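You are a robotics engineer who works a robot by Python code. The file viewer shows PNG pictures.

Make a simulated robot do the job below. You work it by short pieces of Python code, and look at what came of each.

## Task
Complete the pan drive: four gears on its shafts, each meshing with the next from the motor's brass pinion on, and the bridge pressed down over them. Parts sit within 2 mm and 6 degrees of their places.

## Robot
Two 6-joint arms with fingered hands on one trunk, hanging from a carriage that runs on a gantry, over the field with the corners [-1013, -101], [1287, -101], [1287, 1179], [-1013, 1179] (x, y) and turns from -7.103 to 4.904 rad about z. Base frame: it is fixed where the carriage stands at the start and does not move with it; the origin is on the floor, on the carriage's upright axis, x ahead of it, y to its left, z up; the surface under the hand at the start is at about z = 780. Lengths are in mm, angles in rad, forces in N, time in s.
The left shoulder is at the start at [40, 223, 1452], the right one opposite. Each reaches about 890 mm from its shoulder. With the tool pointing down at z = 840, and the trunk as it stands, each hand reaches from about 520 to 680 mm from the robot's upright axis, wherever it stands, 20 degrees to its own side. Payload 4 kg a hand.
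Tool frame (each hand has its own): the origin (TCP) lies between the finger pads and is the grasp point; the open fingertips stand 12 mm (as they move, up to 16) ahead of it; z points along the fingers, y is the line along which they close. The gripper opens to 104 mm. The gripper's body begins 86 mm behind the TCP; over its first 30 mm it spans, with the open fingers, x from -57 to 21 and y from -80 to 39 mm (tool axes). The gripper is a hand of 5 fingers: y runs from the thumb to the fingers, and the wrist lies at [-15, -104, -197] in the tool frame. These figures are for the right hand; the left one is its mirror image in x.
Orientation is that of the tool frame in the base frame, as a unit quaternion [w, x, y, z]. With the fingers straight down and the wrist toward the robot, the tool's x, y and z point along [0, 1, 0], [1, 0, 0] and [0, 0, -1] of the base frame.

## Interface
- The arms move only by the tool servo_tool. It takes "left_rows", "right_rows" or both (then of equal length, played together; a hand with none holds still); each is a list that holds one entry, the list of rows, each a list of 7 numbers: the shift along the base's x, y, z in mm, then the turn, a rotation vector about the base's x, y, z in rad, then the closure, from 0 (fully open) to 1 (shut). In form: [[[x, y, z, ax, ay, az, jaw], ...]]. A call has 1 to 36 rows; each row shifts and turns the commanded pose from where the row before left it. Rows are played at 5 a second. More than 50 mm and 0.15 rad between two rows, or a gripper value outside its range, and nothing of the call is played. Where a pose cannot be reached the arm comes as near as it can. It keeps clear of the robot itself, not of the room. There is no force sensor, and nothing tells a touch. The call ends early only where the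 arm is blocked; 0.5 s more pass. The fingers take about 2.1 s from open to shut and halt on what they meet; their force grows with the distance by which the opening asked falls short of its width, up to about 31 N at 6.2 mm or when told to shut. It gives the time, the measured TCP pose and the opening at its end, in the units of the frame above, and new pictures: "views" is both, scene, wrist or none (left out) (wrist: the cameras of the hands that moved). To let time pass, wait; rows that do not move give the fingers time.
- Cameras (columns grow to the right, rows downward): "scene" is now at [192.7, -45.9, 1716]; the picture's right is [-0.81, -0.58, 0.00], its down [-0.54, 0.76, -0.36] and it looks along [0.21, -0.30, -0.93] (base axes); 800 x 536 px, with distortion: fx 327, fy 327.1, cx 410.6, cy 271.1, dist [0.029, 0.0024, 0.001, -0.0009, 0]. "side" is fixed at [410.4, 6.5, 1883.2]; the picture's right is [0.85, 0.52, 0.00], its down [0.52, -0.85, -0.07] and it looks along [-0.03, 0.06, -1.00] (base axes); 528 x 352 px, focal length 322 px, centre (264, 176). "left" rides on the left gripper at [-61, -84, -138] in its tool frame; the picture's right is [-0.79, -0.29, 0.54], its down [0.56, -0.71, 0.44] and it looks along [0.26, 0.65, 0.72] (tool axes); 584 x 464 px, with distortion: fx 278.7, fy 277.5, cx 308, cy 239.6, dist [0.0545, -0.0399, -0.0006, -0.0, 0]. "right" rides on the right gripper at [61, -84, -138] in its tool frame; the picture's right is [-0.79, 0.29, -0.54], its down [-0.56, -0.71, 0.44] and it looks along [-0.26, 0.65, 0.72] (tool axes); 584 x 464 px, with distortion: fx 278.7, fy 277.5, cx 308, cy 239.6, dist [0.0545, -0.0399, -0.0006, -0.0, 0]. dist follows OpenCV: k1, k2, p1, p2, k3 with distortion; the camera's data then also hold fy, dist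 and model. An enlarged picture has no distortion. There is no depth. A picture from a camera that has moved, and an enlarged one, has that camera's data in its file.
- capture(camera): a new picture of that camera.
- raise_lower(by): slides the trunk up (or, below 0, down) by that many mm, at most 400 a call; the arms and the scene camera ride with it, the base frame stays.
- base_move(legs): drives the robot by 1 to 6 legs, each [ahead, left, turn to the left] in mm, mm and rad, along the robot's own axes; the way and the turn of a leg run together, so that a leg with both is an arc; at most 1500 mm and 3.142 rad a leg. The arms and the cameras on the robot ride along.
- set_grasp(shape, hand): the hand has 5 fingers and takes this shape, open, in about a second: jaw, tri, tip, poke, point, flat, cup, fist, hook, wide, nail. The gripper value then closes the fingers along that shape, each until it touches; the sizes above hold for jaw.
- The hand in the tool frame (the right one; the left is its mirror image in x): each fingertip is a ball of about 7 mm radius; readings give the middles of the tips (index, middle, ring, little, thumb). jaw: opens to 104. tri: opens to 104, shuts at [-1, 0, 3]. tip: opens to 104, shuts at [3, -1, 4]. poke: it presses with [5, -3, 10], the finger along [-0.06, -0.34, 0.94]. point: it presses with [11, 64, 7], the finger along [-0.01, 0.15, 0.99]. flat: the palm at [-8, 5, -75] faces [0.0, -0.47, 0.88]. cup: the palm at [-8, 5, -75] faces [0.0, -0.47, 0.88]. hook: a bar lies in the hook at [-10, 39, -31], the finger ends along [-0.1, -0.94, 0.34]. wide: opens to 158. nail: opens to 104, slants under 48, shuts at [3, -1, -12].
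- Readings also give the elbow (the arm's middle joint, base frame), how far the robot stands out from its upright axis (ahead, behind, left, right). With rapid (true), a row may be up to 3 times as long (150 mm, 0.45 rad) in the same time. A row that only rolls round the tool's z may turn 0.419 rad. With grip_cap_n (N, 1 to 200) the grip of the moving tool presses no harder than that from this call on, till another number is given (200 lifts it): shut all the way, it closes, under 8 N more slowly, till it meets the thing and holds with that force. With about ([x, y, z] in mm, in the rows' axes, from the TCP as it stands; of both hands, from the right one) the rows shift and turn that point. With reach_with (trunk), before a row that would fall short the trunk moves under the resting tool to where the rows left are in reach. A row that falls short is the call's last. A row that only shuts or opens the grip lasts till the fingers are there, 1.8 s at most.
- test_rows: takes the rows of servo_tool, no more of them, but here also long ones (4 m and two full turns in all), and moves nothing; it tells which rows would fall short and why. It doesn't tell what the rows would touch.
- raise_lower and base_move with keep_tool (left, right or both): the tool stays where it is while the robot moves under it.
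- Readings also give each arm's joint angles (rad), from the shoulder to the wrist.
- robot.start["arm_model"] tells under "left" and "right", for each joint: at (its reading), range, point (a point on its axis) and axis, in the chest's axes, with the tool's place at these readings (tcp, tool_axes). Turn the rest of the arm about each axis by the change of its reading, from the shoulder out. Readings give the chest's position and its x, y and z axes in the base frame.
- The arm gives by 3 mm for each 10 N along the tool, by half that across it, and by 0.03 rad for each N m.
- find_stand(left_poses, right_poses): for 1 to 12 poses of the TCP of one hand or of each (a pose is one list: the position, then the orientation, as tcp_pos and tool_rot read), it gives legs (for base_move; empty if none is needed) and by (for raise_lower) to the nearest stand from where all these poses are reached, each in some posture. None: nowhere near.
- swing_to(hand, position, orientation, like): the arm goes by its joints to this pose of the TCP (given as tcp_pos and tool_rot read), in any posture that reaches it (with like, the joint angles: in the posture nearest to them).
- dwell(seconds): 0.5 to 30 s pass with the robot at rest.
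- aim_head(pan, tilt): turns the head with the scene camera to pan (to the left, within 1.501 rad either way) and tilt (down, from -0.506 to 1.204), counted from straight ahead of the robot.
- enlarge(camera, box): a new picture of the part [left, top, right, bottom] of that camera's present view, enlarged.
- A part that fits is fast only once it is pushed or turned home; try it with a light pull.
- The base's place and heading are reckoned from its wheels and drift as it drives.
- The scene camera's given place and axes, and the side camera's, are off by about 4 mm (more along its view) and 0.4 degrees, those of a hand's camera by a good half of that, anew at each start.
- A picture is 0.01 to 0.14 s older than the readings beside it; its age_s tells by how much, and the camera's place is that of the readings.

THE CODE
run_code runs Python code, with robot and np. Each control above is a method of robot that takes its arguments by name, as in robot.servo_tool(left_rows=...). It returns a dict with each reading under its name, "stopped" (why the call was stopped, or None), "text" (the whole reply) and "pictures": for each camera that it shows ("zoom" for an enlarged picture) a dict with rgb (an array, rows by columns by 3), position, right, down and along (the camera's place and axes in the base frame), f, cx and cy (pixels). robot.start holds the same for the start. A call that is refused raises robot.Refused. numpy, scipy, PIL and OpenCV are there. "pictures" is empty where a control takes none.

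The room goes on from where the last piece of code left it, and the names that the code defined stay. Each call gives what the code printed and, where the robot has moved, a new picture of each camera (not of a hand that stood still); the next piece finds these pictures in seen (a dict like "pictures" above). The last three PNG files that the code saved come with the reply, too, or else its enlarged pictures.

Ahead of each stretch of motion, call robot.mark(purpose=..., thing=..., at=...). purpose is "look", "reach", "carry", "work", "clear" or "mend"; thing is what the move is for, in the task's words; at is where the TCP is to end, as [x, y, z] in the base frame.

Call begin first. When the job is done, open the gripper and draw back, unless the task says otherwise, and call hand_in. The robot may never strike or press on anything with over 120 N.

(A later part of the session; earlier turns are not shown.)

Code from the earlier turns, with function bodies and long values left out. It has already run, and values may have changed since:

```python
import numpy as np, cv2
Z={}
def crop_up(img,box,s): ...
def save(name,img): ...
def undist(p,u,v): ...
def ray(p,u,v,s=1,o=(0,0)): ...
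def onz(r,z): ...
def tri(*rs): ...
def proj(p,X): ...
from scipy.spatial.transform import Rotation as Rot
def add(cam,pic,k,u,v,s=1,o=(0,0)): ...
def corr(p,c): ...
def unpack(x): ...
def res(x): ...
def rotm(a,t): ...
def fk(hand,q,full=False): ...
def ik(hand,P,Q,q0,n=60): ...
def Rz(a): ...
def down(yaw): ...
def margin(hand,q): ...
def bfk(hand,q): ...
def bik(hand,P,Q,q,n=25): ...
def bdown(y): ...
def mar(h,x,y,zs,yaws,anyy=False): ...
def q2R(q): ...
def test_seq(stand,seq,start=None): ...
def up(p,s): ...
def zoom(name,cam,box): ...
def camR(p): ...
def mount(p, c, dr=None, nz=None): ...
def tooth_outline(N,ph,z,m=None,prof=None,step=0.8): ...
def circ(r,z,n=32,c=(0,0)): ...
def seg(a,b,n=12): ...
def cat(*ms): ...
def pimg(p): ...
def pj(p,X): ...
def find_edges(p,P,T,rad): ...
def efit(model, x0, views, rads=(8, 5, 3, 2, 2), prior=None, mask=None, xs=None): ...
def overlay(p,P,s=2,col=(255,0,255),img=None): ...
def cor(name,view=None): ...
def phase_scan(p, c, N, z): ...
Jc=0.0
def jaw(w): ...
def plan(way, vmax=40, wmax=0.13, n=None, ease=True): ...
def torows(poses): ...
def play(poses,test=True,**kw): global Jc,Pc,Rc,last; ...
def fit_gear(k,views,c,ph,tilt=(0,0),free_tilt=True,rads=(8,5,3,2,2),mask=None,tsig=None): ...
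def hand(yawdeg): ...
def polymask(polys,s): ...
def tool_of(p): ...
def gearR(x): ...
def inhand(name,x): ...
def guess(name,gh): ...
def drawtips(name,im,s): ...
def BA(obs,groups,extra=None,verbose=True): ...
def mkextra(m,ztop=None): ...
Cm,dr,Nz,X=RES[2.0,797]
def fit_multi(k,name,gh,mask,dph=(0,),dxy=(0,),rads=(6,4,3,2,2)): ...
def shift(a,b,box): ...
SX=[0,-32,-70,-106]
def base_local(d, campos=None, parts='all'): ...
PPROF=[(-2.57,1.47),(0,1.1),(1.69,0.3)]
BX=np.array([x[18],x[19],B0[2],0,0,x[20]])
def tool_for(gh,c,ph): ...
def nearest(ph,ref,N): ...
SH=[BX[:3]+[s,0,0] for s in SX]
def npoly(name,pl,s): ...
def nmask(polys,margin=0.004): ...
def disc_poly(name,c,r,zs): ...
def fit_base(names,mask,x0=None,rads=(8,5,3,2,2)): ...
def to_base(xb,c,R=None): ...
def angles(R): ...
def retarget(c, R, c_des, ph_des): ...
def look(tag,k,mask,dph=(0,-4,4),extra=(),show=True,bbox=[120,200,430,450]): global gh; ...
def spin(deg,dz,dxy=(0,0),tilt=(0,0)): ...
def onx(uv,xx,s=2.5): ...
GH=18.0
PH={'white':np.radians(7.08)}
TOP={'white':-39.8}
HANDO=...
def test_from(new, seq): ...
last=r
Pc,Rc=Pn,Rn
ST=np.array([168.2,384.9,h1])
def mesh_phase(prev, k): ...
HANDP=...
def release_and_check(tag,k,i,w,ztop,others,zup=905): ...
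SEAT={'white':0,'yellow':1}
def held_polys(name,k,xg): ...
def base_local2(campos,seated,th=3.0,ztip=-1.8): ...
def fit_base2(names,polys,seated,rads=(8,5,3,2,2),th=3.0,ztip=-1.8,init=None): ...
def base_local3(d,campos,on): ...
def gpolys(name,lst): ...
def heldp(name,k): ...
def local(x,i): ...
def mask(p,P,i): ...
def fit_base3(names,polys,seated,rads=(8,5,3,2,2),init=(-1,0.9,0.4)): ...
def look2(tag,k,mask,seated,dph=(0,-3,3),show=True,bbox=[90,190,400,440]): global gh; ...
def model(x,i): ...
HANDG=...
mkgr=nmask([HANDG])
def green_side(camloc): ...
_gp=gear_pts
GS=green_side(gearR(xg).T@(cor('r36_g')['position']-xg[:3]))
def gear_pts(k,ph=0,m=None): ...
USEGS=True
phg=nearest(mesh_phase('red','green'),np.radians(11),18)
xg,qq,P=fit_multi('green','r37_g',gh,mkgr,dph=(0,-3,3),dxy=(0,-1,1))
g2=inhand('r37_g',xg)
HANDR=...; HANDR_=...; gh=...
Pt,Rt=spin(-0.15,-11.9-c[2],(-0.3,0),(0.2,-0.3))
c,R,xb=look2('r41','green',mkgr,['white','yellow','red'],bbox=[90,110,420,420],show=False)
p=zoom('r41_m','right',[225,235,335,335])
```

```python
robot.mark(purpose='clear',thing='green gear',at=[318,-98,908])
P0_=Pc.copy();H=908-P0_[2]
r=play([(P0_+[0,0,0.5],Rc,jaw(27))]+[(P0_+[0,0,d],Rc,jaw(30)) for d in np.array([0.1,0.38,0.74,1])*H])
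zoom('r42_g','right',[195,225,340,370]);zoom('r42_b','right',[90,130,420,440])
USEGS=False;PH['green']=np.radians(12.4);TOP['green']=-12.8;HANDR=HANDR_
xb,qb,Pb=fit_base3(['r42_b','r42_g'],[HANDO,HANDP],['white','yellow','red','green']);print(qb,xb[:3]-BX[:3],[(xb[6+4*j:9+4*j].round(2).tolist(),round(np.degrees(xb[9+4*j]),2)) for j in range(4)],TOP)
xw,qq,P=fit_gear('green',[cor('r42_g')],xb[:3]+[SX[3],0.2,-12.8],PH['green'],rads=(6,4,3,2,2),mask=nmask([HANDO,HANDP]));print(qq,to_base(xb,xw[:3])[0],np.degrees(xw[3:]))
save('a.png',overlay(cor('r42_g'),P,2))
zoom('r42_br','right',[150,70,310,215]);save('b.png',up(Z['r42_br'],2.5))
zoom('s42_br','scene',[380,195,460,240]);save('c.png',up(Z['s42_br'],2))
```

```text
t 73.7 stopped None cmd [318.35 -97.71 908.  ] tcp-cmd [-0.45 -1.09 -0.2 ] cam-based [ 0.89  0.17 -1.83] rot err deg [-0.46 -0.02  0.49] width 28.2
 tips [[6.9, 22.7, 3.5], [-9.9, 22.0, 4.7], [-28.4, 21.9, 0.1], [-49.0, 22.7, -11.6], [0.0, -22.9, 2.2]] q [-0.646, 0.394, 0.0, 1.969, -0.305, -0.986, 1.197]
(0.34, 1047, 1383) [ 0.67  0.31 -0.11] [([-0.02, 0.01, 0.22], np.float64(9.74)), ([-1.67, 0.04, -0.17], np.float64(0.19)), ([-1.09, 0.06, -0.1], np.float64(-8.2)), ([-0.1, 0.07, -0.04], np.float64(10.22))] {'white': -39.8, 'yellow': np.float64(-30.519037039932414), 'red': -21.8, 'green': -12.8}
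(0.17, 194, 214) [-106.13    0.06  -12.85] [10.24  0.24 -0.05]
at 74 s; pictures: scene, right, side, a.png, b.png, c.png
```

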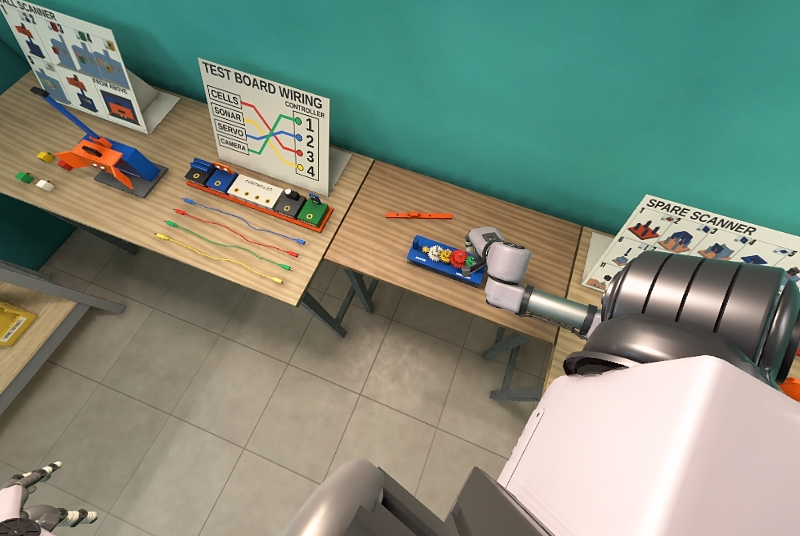

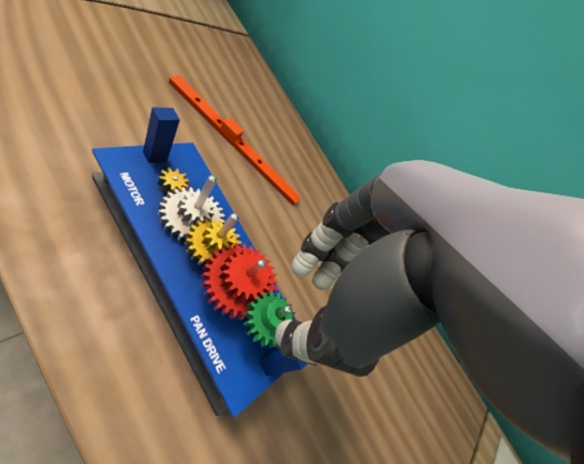

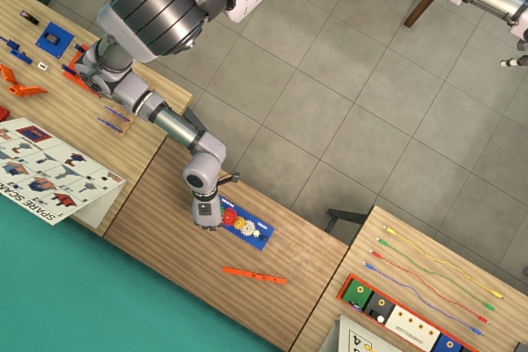

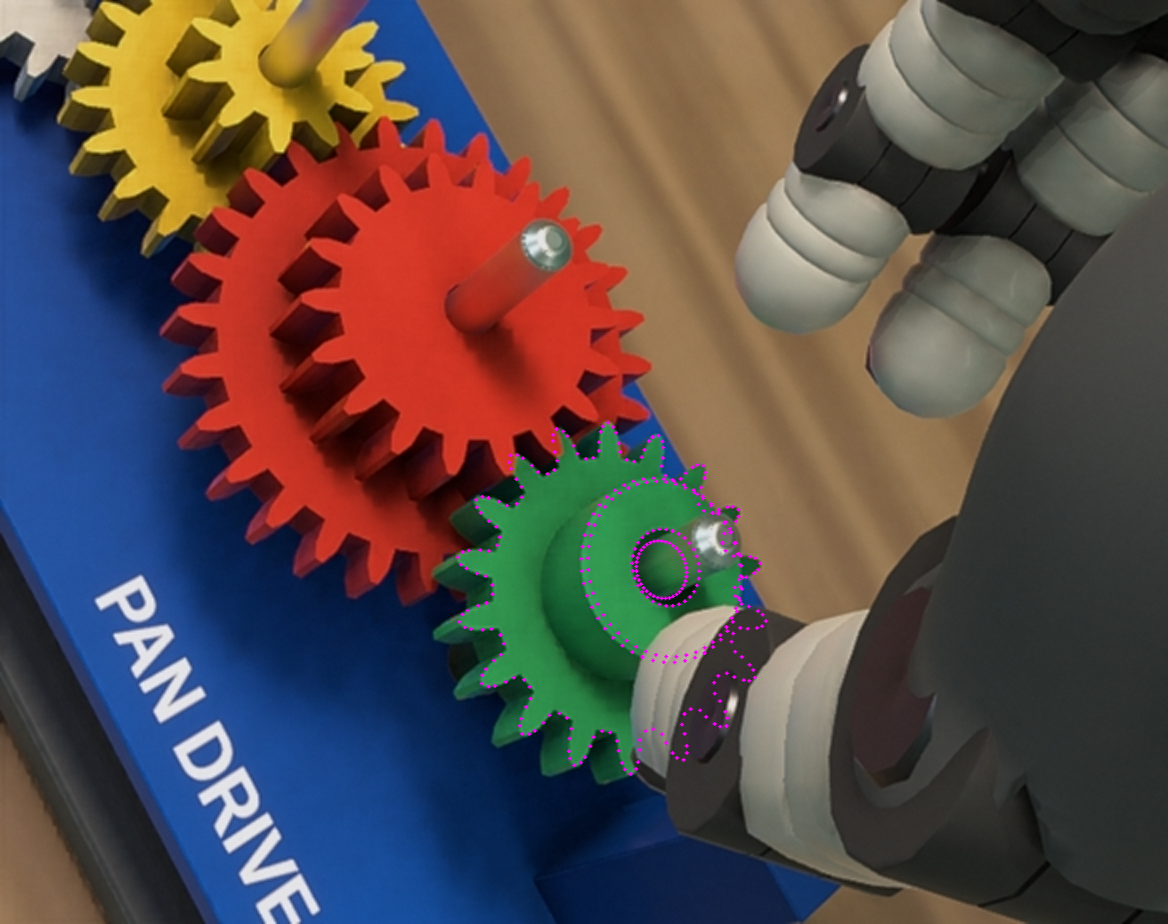

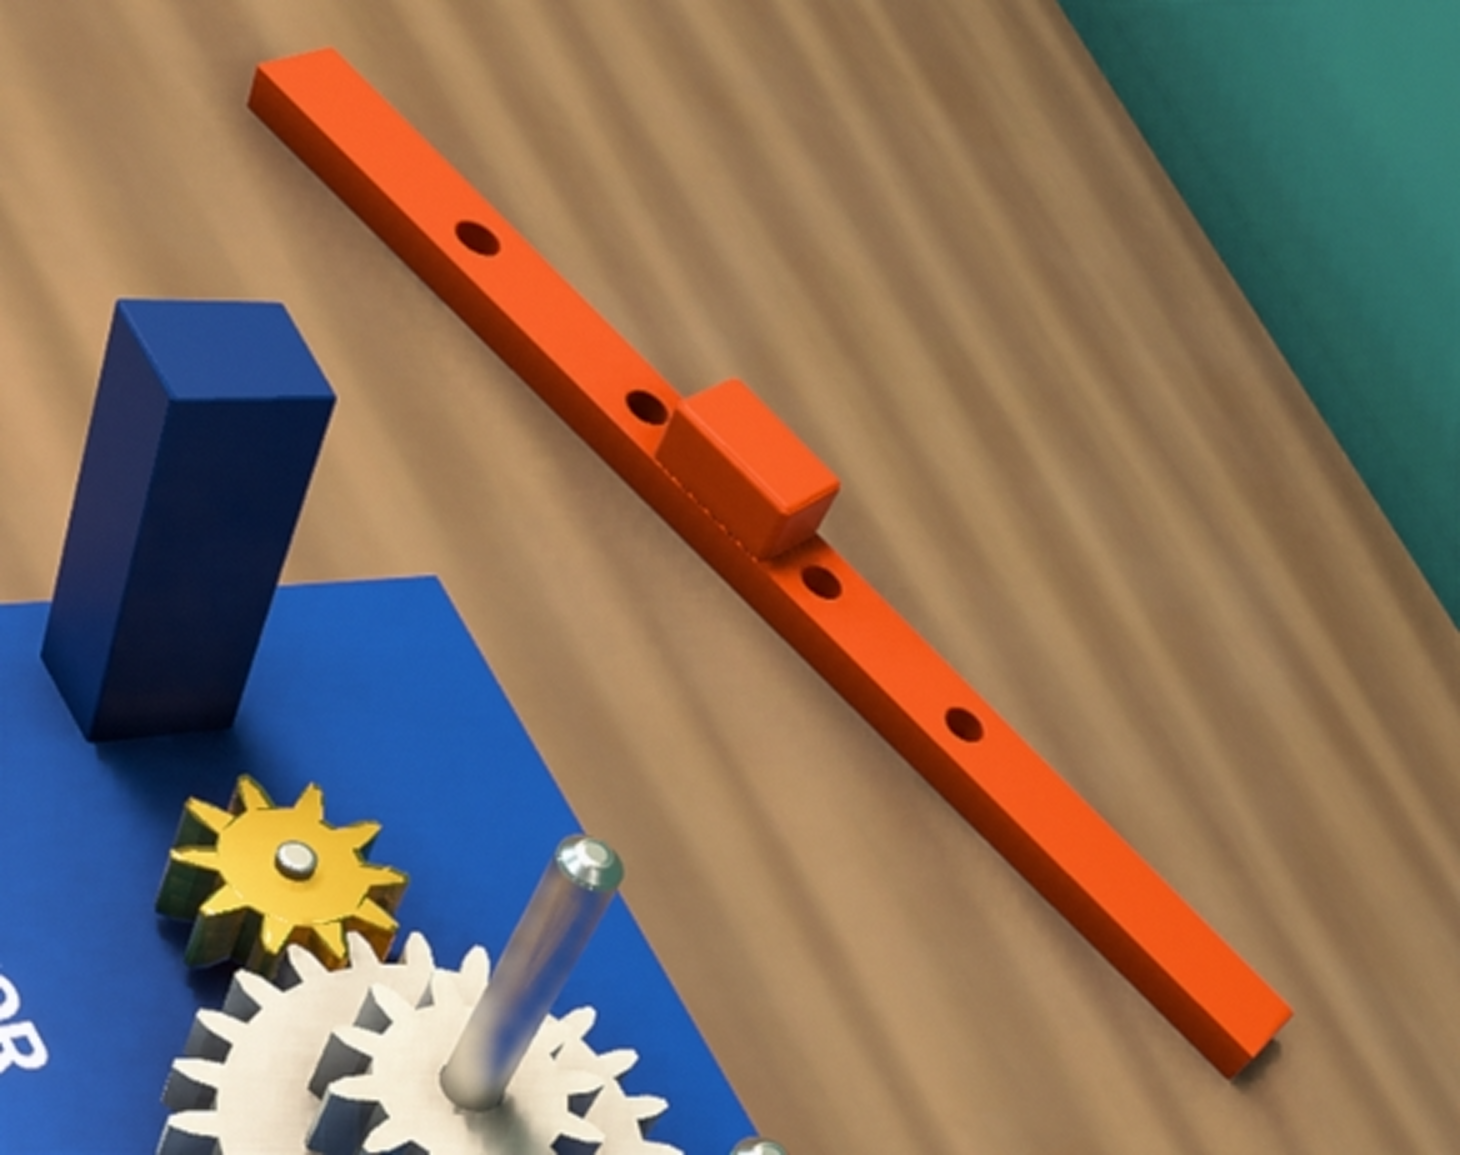

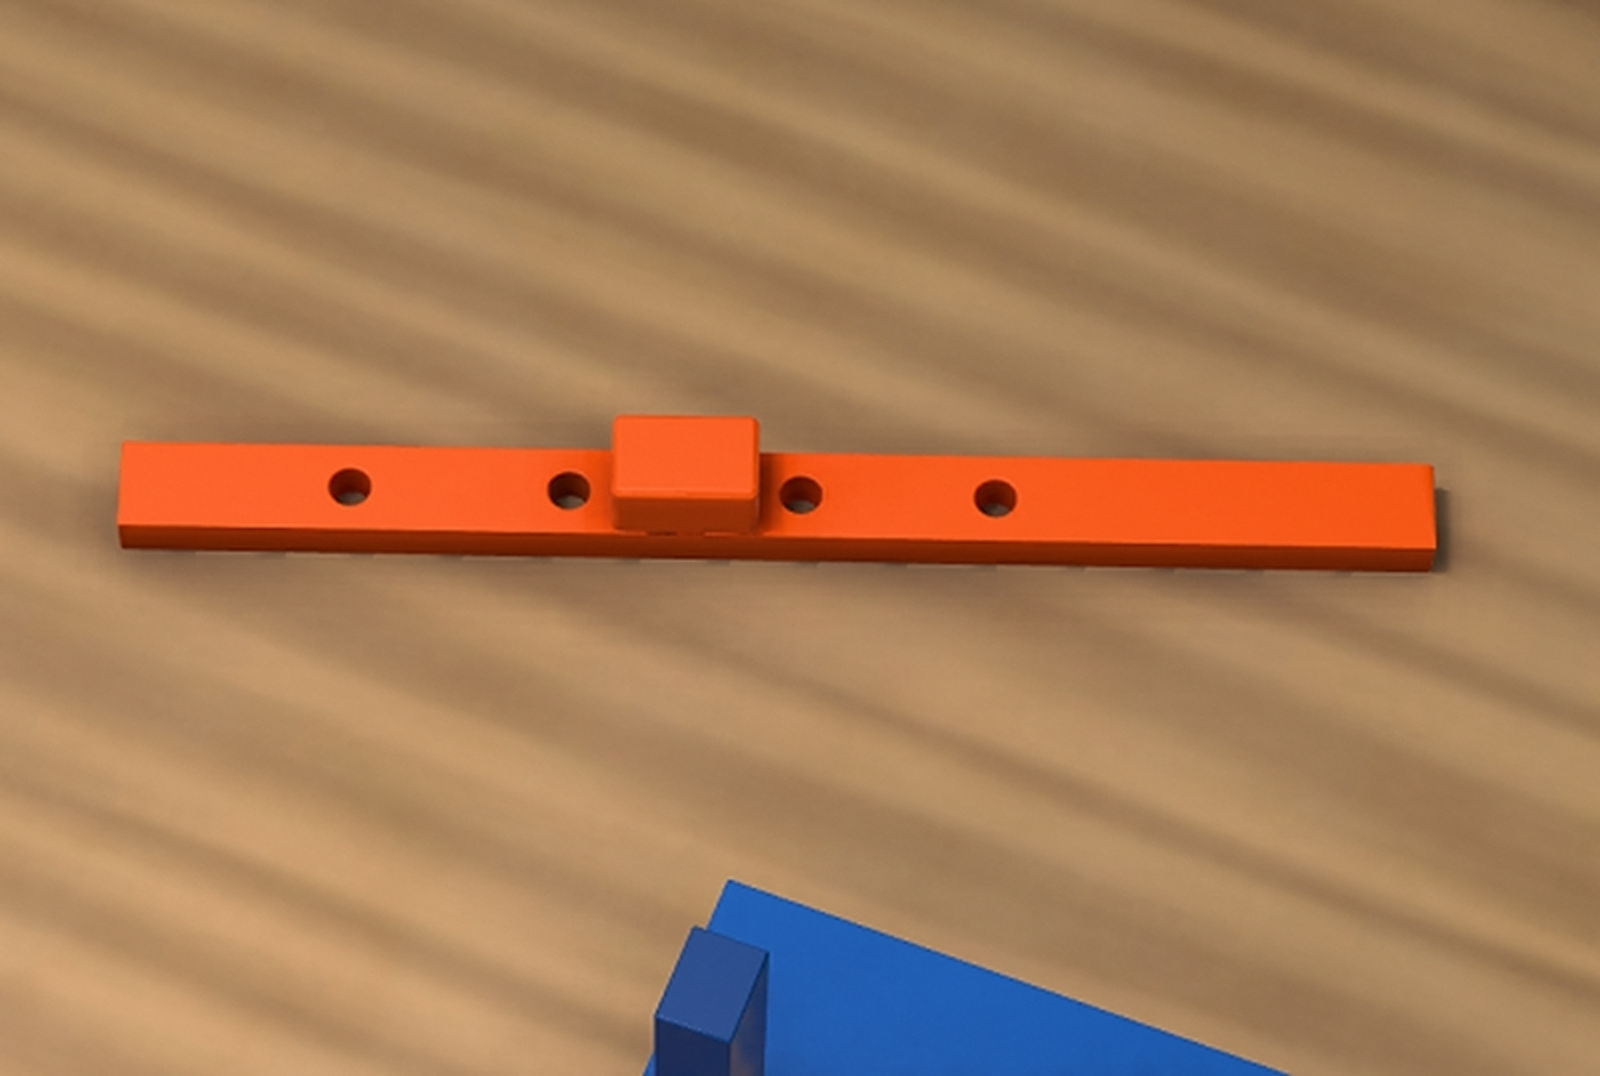

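```python
zoom('r42_w','right',[150,155,255,280])
def scan_gear(k,name,cen,span,mask=None):
    best=None
    for d in np.arange(-span,span+.1,3):
        x,qq,P=fit_gear(k,[cor(name)],cen,PH[k]+np.radians(d),rads=(5,3,2,2),free_tilt=False,mask=mask)
        if best is None or qq[1]>best[1][1]: best=(x,qq)
    return best
for k,nm,sp in(('white','r42_w',27),('yellow','r42_w',18),('red','r42_g',6)):
    x,qq=scan_gear(k,nm,SH[SEAT[k]]+[0.6,0.5,TOP[k]],sp);print(k,qq,x[:3]-SH[SEAT[k]],np.degrees(x[3]),np.degrees(PH[k]));PH[k]=x[3]
PH['green']=xw[3]
best=None
for d in range(-18,18,3):
    def model(x,i):
        P,T=tooth_outline(10,x[3],0,prof=PPROF);return P+x[:3],T
    x,qq=efit(model,[*(SH[0]+[34.6,0.5,-50.1]),np.radians(d)],[cor('r42_w')],(5,3,2,2),prior=lambda x:[(x[2]-SH[0][2]+50.1)/0.3])
    if best is None or qq[1]>best[1][1]: best=(x,qq)
print('motor',best[1],best[0][:3]-SH[0],np.degrees(best[0][3]));PMOT=best[0][3]
P_,T_=tooth_outline(10,PMOT,0,prof=PPROF);PINO=(P_[::2],T_[::2])
BN=['xa','xb','w','t','k0','k1','kw','kh','rh']
BDM=dict(xa=72,xb=-144,w=8,t=8,k0=-63,k1=-39,kw=8,kh=12,rh=3.4)
def bridge_local(d,cam):
    xa,xb_,w,t,k0,k1,kw,kh,rh=[d[k] for k in BN];ms=[]
    for sg in(-1,1):
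        ms+=[seg([xb_,sg*w,0],[k0,sg*w,0],30),seg([k1,sg*w,0],[xa,sg*w,0],40)]
        if cam[1]*sg>8: ms.append(seg([xb_,sg*w,-t],[xa,sg*w,-t],60))
        e=0.4 if cam[1]*sg>8 else 0.25
        ms.append(seg([k0+1,sg*(kw-e),kh-e],[k1-1,sg*(kw-e),kh-e],12))
    for xx,x0_,sg in((xa,72,1),(xb_,-144,-1)):
        ms.append(seg([xx,-w,0],[xx,w,0],10))
        if (cam[0]-x0_)*sg>3: ms.append(seg([xx,-w,-t],[xx,w,-t],10))
    for xx,sg in((k0,-1),(k1,1)): ms.append(seg([xx-sg*0.3,-kw+1,kh-0.3],[xx-sg*0.3,kw-1,kh-0.3],8))
    for sx in SX: ms.append(circ(rh,0,20,(sx,0)))
    return cat(*ms)
V=[cor('s_bridge','scene'),cor('d_bridge','side'),cor('r_bridge','right'),cor('r10_bridge'),cor('r42_br'),cor('s42_br')]
o0=X['h1'].copy();a0=np.arctan2(*(X['h1']-X['h4'])[[1,0]]);print(o0,np.degrees(a0))
camsl=[Rz(-a0)@(v['position']-o0) for v in V]
def model(x,i):
    P,T=bridge_local(dict(zip(BN,x[:9])),camsl[i]);R=Rot.from_rotvec(x[16+6*i:19+6*i]).as_matrix()@Rz(x[12]);return P@R.T+x[9:12]+x[13+6*i:16+6*i],T@R.T
x0=np.r_[[BDM[k] for k in BN],o0,a0,np.zeros(6*len(V))]
x,qq=efit(model,x0,V,(14,10,8,6,4,3,2,2),prior=lambda x:(x[13:].reshape(-1,6)/[.7,.7,.7,.002,.002,.002]).ravel(),xs=np.r_[np.ones(12),.01,np.tile([1,1,1,.01,.01,.01],len(V))])
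print(qq,dict(zip(BN,x[:9].round(2).tolist())),x[9:12],np.degrees(x[12]));print(x[13:].reshape(-1,6)[:,:3]);xbr=x
save('a.png',overlay(V[4],model(x,4)[0],2.5));save('b.png',overlay(V[5],model(x,5)[0],2)[300:700])
```

```text
white (0.13, 322, 345) [  0.52   0.51 -39.69] -20.383351011367658 7.08
yellow (0.13, 272, 291) [  0.59   0.87 -30.77] -4.766465478562603 -0.2557149693363888
red (0.19, 453, 474) [  0.73   0.41 -21.96] -5.689482340442537 -9.853358469422323
motor (0.31, 93, 110) [ 35.43  -0.18 -51.58] -0.1436939978205816
[ 491.89 -240.95  785.43] -159.7387528538873
(0.1, 1995, 2018) {'xa': 71.86, 'xb': -143.87, 'w': 7.9, 't': 7.73, 'k0': -63.14, 'k1': -38.98, 'kw': 7.94, 'kh': 11.55, 'rh': 3.46} [ 491.74 -240.76  785.82] -159.77864159882537
[[ 0.1  -0.02 -0.1 ]
 [ 0.07 -0.13  0.17]
 [-0.03 -0.04 -0.07]
 [-0.12  0.58  0.1 ]
 [ 0.76  0.34 -0.63]
 [-0.61 -0.19  0.09]]
at 74 s; pictures: a.png, b.png
```

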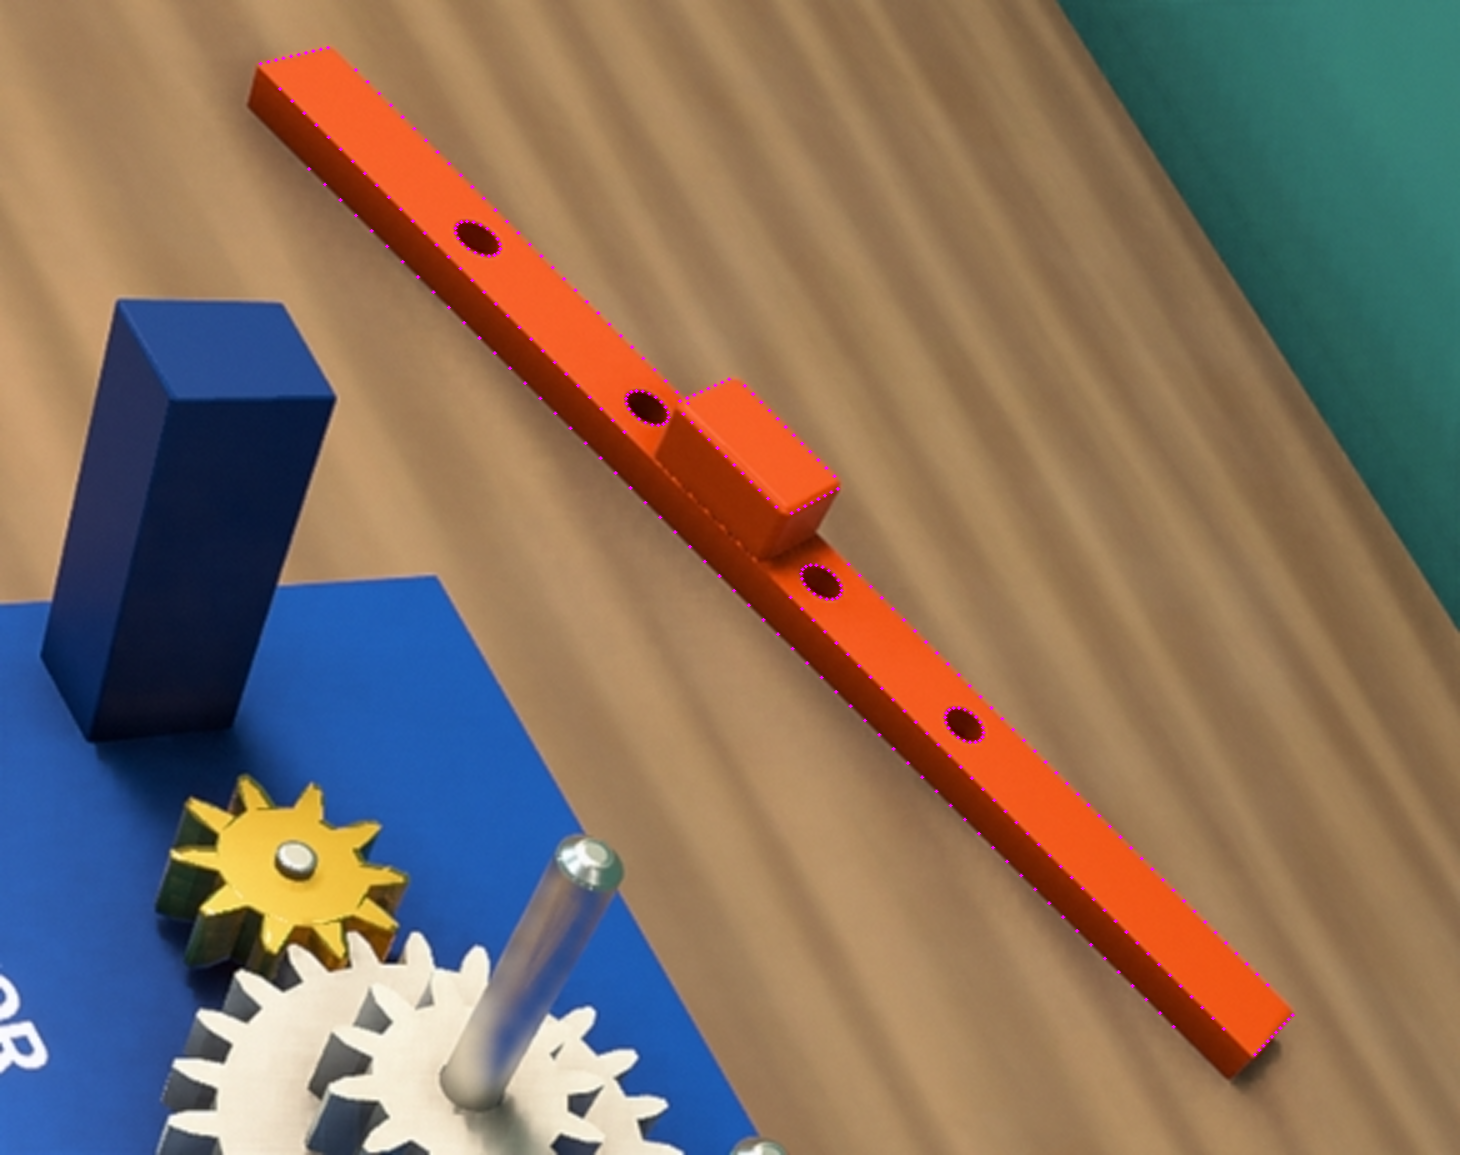

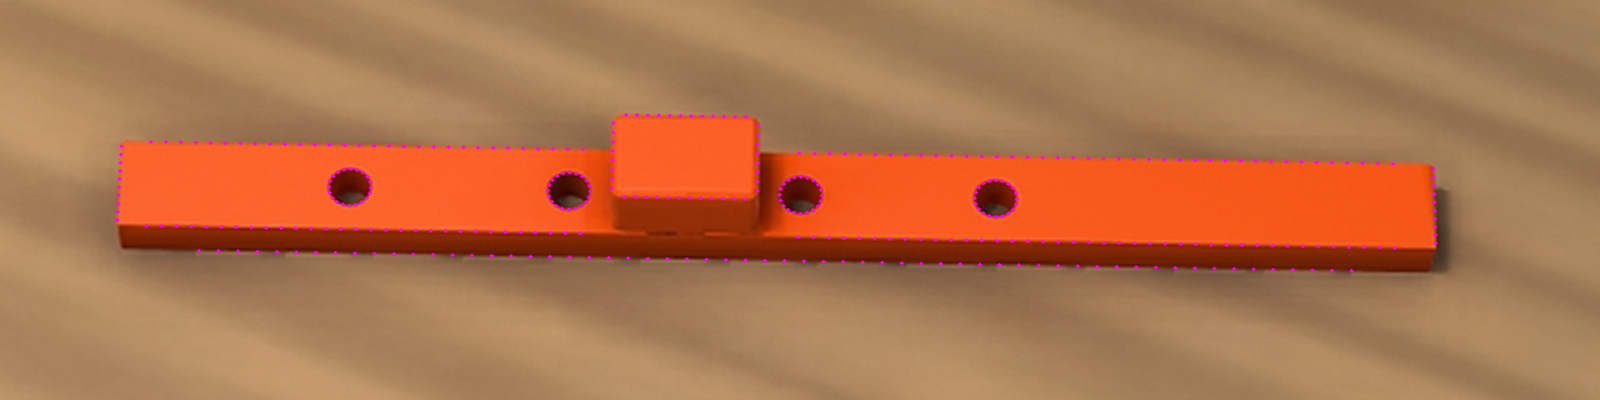

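```python
BDM=dict(zip(BN,xbr[:9]));BDM['kh']=11.8
def fit_bridge(names,c,R,mask=None,rads=(10,8,6,4,3,2,2)):
    V=[cor(n) for n in names];P0,T0=bridge_local(BDM,R.T@(V[0]['position']-c));kc=np.array([-51,0,12.])
    def model(x,i):
        Rr=Rot.from_rotvec(x[3:]).as_matrix()@R;return (P0-kc)@Rr.T+x[:3],T0@Rr.T
    x,qq=efit(model,np.r_[c+R@kc,0,0,0],V,rads,mask=mask,xs=[1,1,1,.01,.01,.01])
    Rr=Rot.from_rotvec(x[3:]).as_matrix()@R
    return x[:3]-Rr@kc,Rr,qq,model(x,0)[0]
KC=np.array([-51,0,12.]);BOFF=np.array([-1.6,0.6,-1.5])
Rb0=Rz(xbr[12]);cb0=xbr[9:12]+[-0.3,0.6,0.5]
Rk=hand(np.degrees(xbr[12])+90);Pk=cb0+Rb0@KC-Rk@BOFF+[0.3,0,0.8];print(Pk,np.degrees(xbr[12])+90)
print(test_from(ST,[(*(Pk+[0,0,100]),-69.8),(*Pk,-69.8),(*(Pk+[0,0,100]),-69.8),(460,-180,925,10),(372,-101,925,90),(372,-101,870,90)]))
robot.mark(purpose='reach',thing='bridge, by its knob',at=Pk.tolist())
r=play(plan([([490,-194,902],Rk,jaw(30)),([536,-221,862],Rk,jaw(30)),(Pk+[0,0,38],Rk,jaw(30)),(Pk+[0,0,20],Rk,jaw(30))],vmax=34))
zoom('r43_a','right',[120,130,380,370]);zoom('r43_b','right',[300,300,480,440])
cb,Rb,qq,P=fit_bridge(['r43_a','r43_b'],cb0,Rb0,mask=nmask([HANDO,HANDP]))
Pt_,Rt_=tool_of(Z['r43_a']);print(qq,cb,angles(Rb),'knob in hand',Rt_.T@(cb+Rb@KC-Pt_),'axis in hand',Rt_.T@Rb[:,0])
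save('a.png',np.hstack([overlay(cor(n),P,1.5) for n in('r43_a','r43_b')]))
```

```text
[ 540.91 -221.46  797.6 ] -69.77864159882537
every row is in reach
t 76.6 stopped None cmd [ 540.91 -221.46  817.6 ] tcp-cmd [ 1.19 -0.54 -0.5 ] cam-based [ 0.04 -0.62  0.81] rot err deg [0.02 0.01 0.17] width 28.2
 tips [[6.9, 22.7, 3.5], [-9.9, 22.0, 4.7], [-28.4, 21.9, 0.1], [-49.0, 22.7, -11.6], [0.0, -22.9, 2.2]] q [0.311, 0.246, 0.0, 0.749, -0.478, -0.702, 1.257]
(0.12, 185, 186) [ 490.97 -240.49  787.58] [-159.88   -0.45   -0.22] knob in hand [-2.32 -1.09 18.97] axis in hand [-1. -0.  0.]
at 77 s; pictures: scene, right, side, a.png
```

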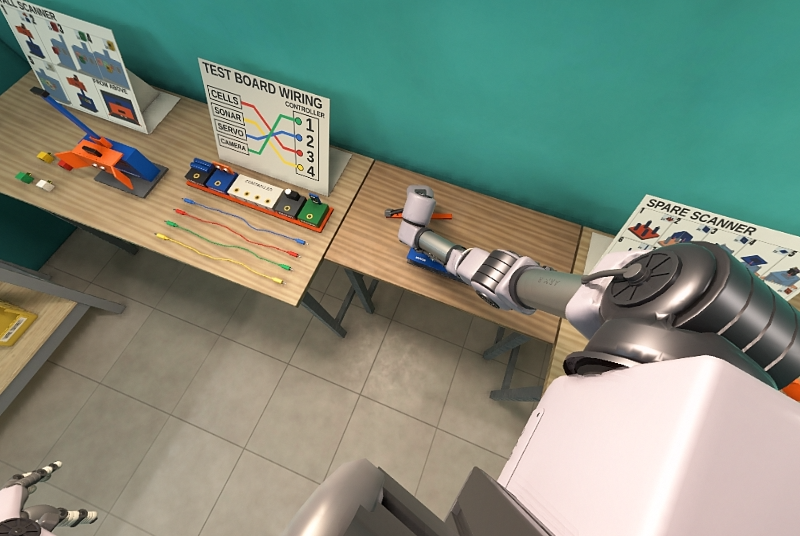

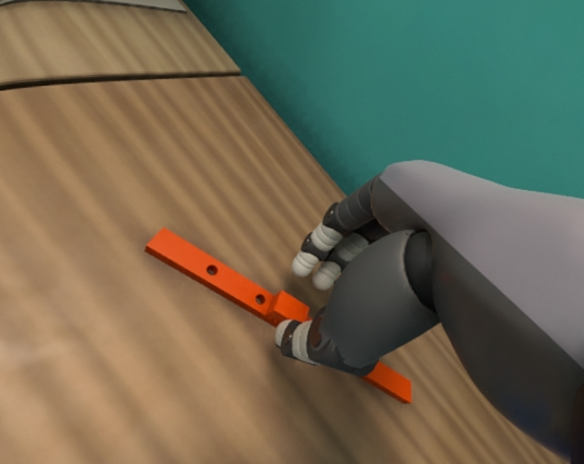

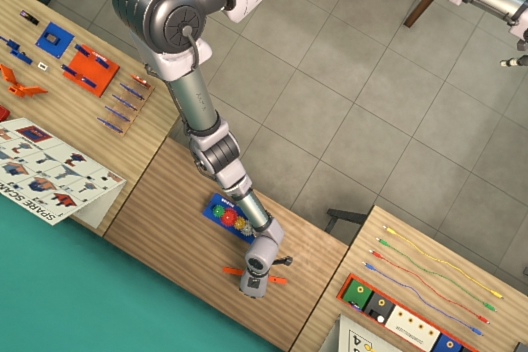

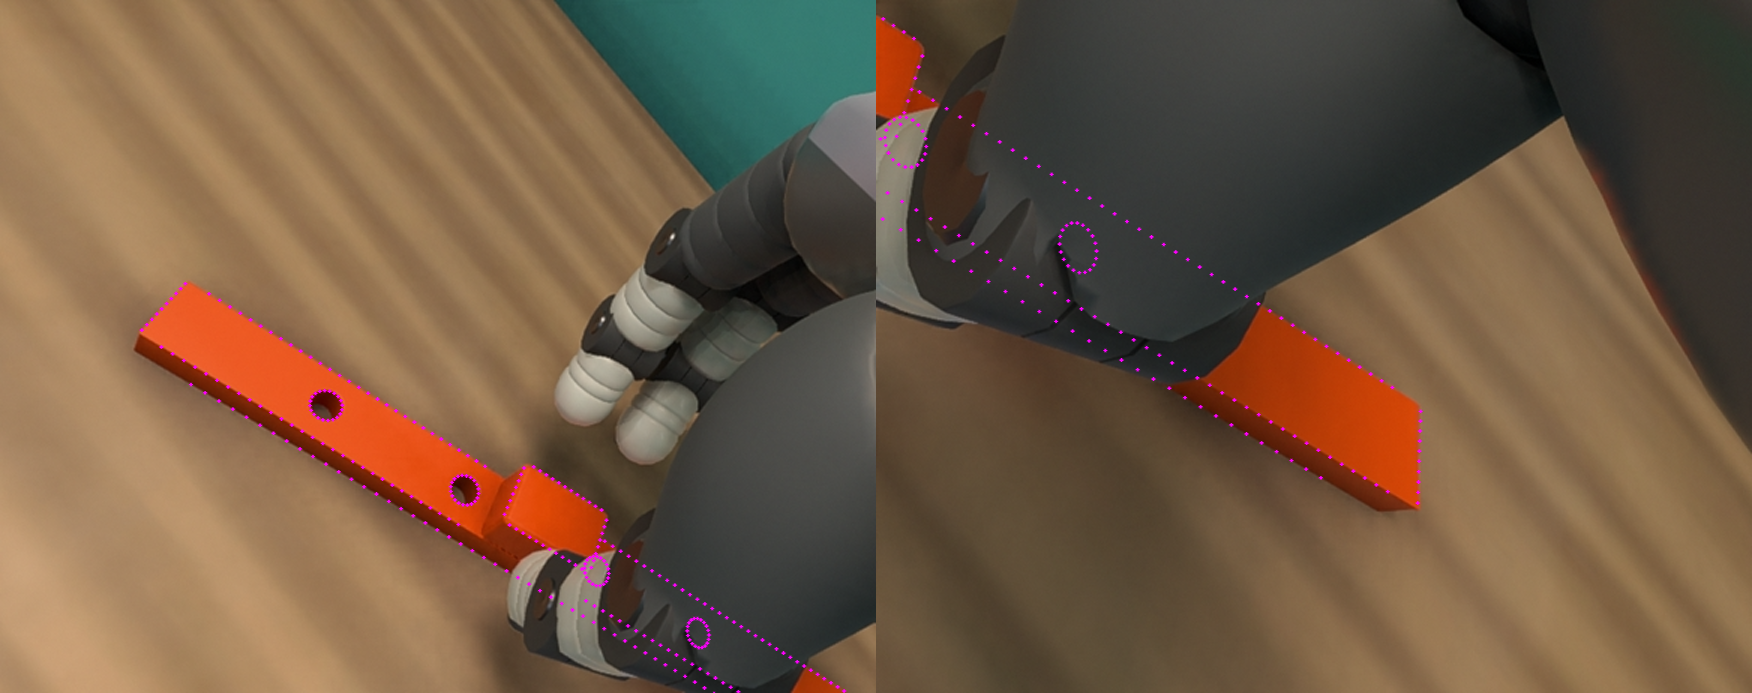

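```python
kin=Rt_.T@(cb+Rb@KC-Pt_)
Pg=Pc+Rc@(kin-BOFF)
poses=plan([(Pg,Rc,jaw(26))],vmax=7)
r=play(poses+[(Pg,Rc,jaw(26)),(Pg,Rc,jaw(7)),(Pg,Rc,jaw(7)),(Pg,Rc,jaw(7))],grip_cap_n=15)
def bridge_now(tag,cb,Rb,rads=(14,10,8,6,4,3,2,2)):
    zoom(tag+'_a','right',[120,150,360,350]);zoom(tag+'_c','right',[330,320,480,440])
    cb,Rb,qq,P=fit_bridge([tag+'_a',tag+'_c'],cb,Rb,mask=nmask([HANDO,HANDP,HANDG]),rads=rads)
    Pt_,Rt_=tool_of(Z[tag+'_a']);bh=(Rt_.T@(cb-Pt_),Rt_.T@Rb)
    print('bridge',qq,cb,angles(Rb),'knob in hand',bh[0]+bh[1]@KC,'axis in hand',bh[1][:,0].round(4).tolist())
    return cb,Rb,bh,P
cb,Rb,bh,P=bridge_now('r44',cb,Rb)
save('a.png',np.hstack([overlay(cor(n),P,1.5) for n in('r44_a','r44_c')]))
zoom('r44_k','right',[255,245,355,340]);save('b.png',up(Z['r44_k'],1.8))
```

```text
t 79.0 stopped None cmd [ 539.89 -220.8   797.09] tcp-cmd [-0.09  0.1   0.01] cam-based [ 0.05 -0.58 -0.37] rot err deg [-0.    0.13  0.17] width 13.4
 tips [[7.2, 13.8, 4.5], [-9.5, 14.2, 4.1], [-27.4, 9.4, 0.1], [-45.3, 10.1, -11.7], [-0.1, -11.9, 2.2]] q [0.356, 0.239, 0.0, 0.593, -0.565, -0.606, 1.347]
bridge (0.13, 151, 154) [ 491.26 -239.79  786.77] [-159.9     3.03    0.87] knob in hand [-0.92  1.2  -2.05] axis in hand [-1.0, -0.0031, 0.0055]
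at 79 s; pictures: scene, right, side, a.png, b.png
```

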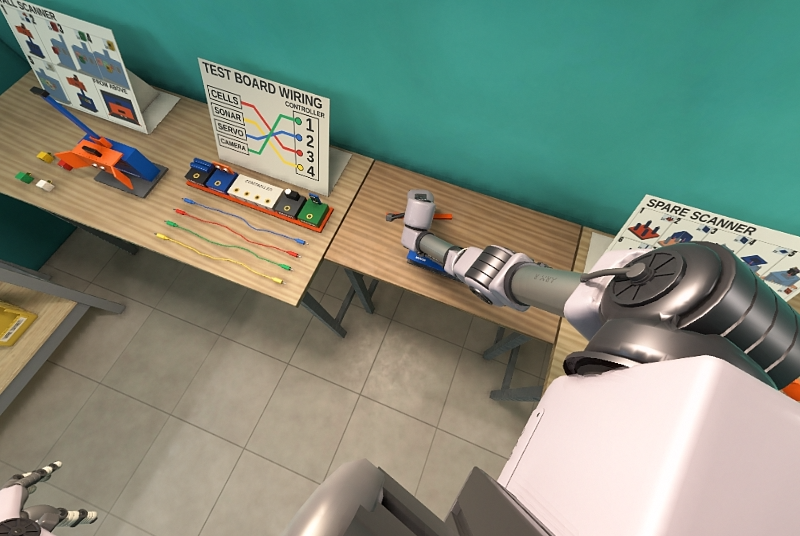

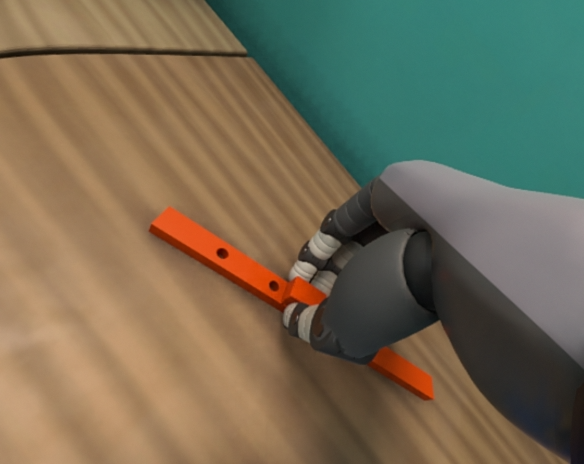

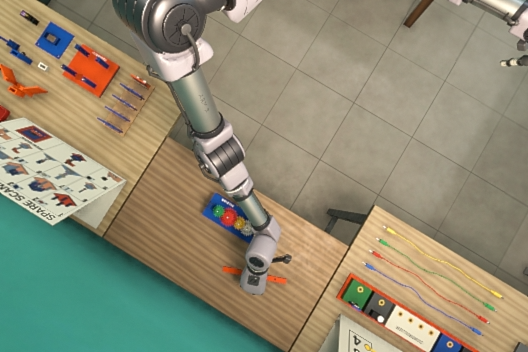

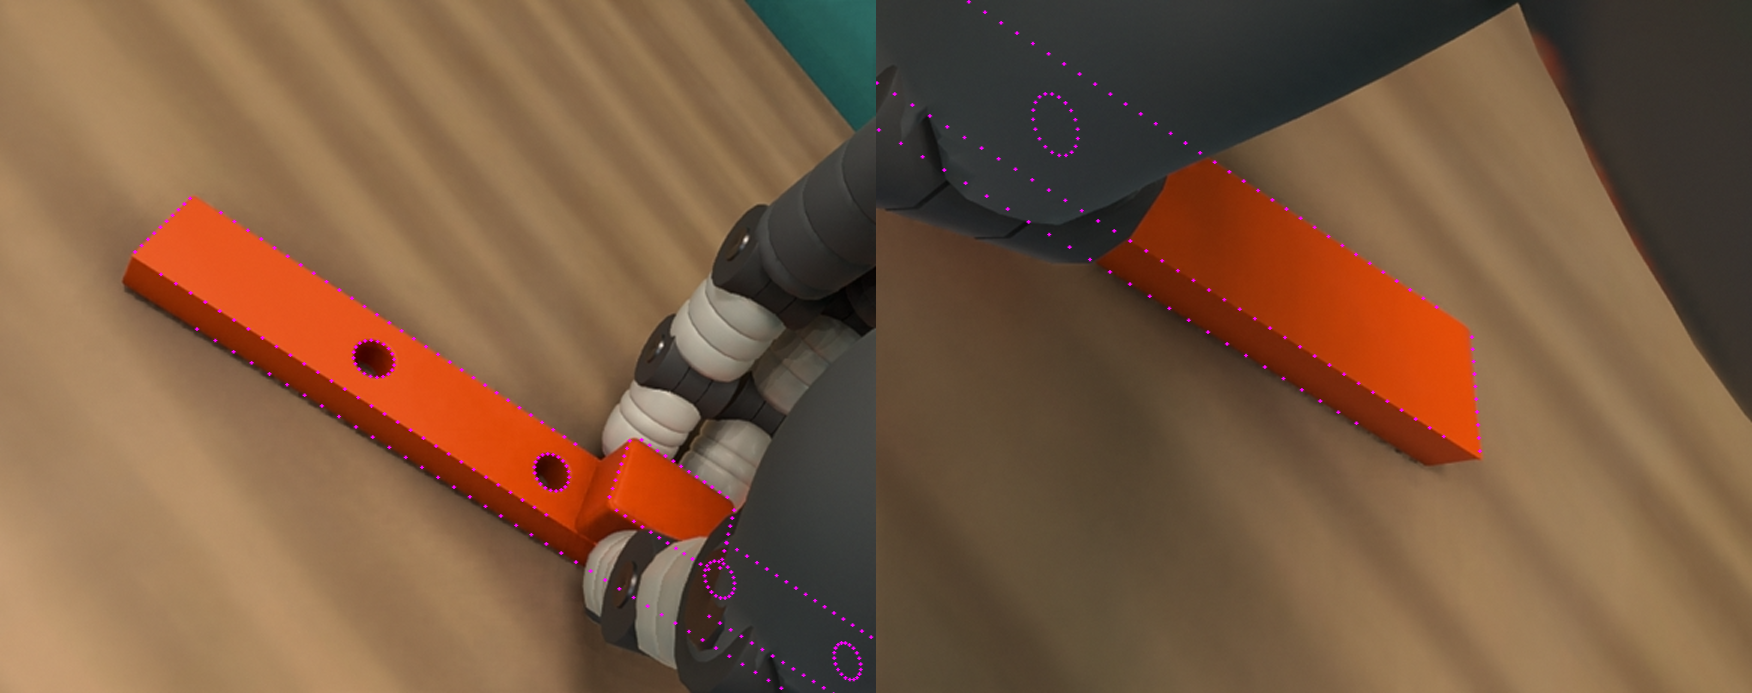

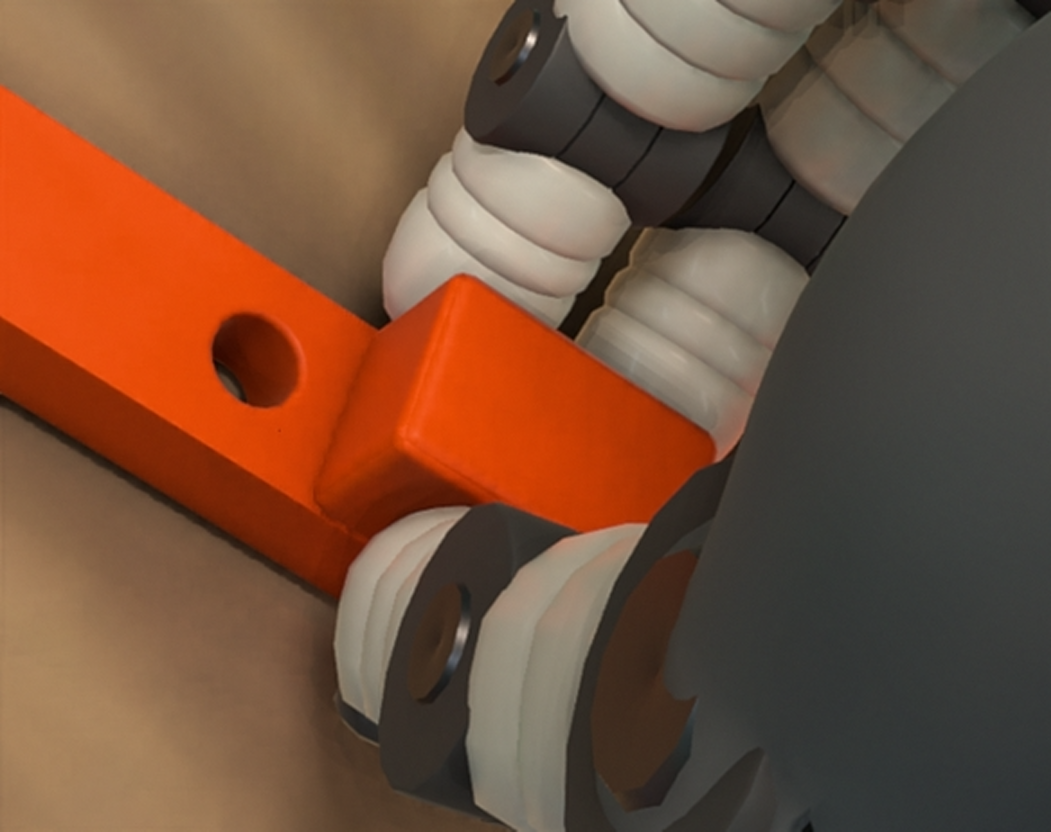

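```python
robot.mark(purpose='carry',thing='bridge onto the four shafts',at=[372,-101,889])
r=play(plan([(Pc+[0,0,30],Rc,Jc)],vmax=13))
def from_hand(bh): return Pc+Rc@bh[0],Rc@bh[1]
def from_hand_cam(bh):
    p=last['pictures']['right'];P,R=tool_of(p);return P+R@bh[0],R@bh[1]
cb,Rb,bh2,P=bridge_now('r45',*from_hand_cam(bh))
slip=np.linalg.norm(bh2[0]+bh2[1]@KC-bh[0]-bh[1]@KC);drot=np.degrees(Rot.from_matrix(bh2[1]@bh[1].T).as_rotvec());print(slip,drot)
save('a.png',np.hstack([overlay(cor(n),P,1.5) for n in('r45_a','r45_c')]))
if slip<1.5 and np.abs(drot).max()<4:
    bh=bh2
    Rt=bh[1].T;Pt=SH[0]+[-0.5,0.6,8+9]-Rt@bh[0]+[0,0,0.8];print(Pt)
    tot=Rot.from_matrix(Rt@Rc.T).as_rotvec();print(np.degrees(tot))
    Ri=lambda f:Rot.from_rotvec(f*tot).as_matrix()@Rc
    r=play(plan([([538,-219,880],Ri(0.07),Jc),([520,-205,922],Ri(0.25),Jc),([450,-160,926],Ri(0.62),Jc),([383,-108,921],Ri(0.94),Jc),(Pt,Rt,Jc)],vmax=28,wmax=0.125))
```

```text
t 80.3 stopped None cmd [ 539.89 -220.8   827.09] tcp-cmd [-0.99 -0.1  -0.49] cam-based [-1.25 -0.58 -0.27] rot err deg [0.02 0.01 0.17] width 13.3
 tips [[7.2, 13.8, 4.5], [-9.5, 14.2, 4.1], [-27.4, 9.4, 0.1], [-45.3, 10.1, -11.7], [-0.1, -11.9, 2.2]] q [0.281, 0.251, 0.0, 0.829, -0.445, -0.749, 1.223]
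bridge (0.1, 150, 154) [ 490.29 -239.91  815.87] [-159.81    3.34   -0.27] knob in hand [-1.05  1.12 -2.02] axis in hand [-0.9997, -0.0037, 0.0258]
0.15105520881424064 [-0.03  1.16  0.04]
[ 370.38 -101.4   909.56]
[ -1.29  -4.76 159.83]
t 85.7 stopped None cmd [ 370.38 -101.4   909.56] tcp-cmd [-0.08 -1.5  -1.06] cam-based [ 0.85 -0.48 -1.05] rot err deg [ 0.01 -0.13  0.19] width 12.1
 tips [[6.6, 12.5, 3.5], [-10.4, 13.0, 2.9], [-27.4, 9.4, 0.1], [-45.3, 10.1, -11.7], [-1.7, -12.9, 3.5]] q [-0.049, 0.735, 0.0, 1.473, 1.447, -1.667, -1.902]
at 86 s; pictures: scene, right, side, a.png
```

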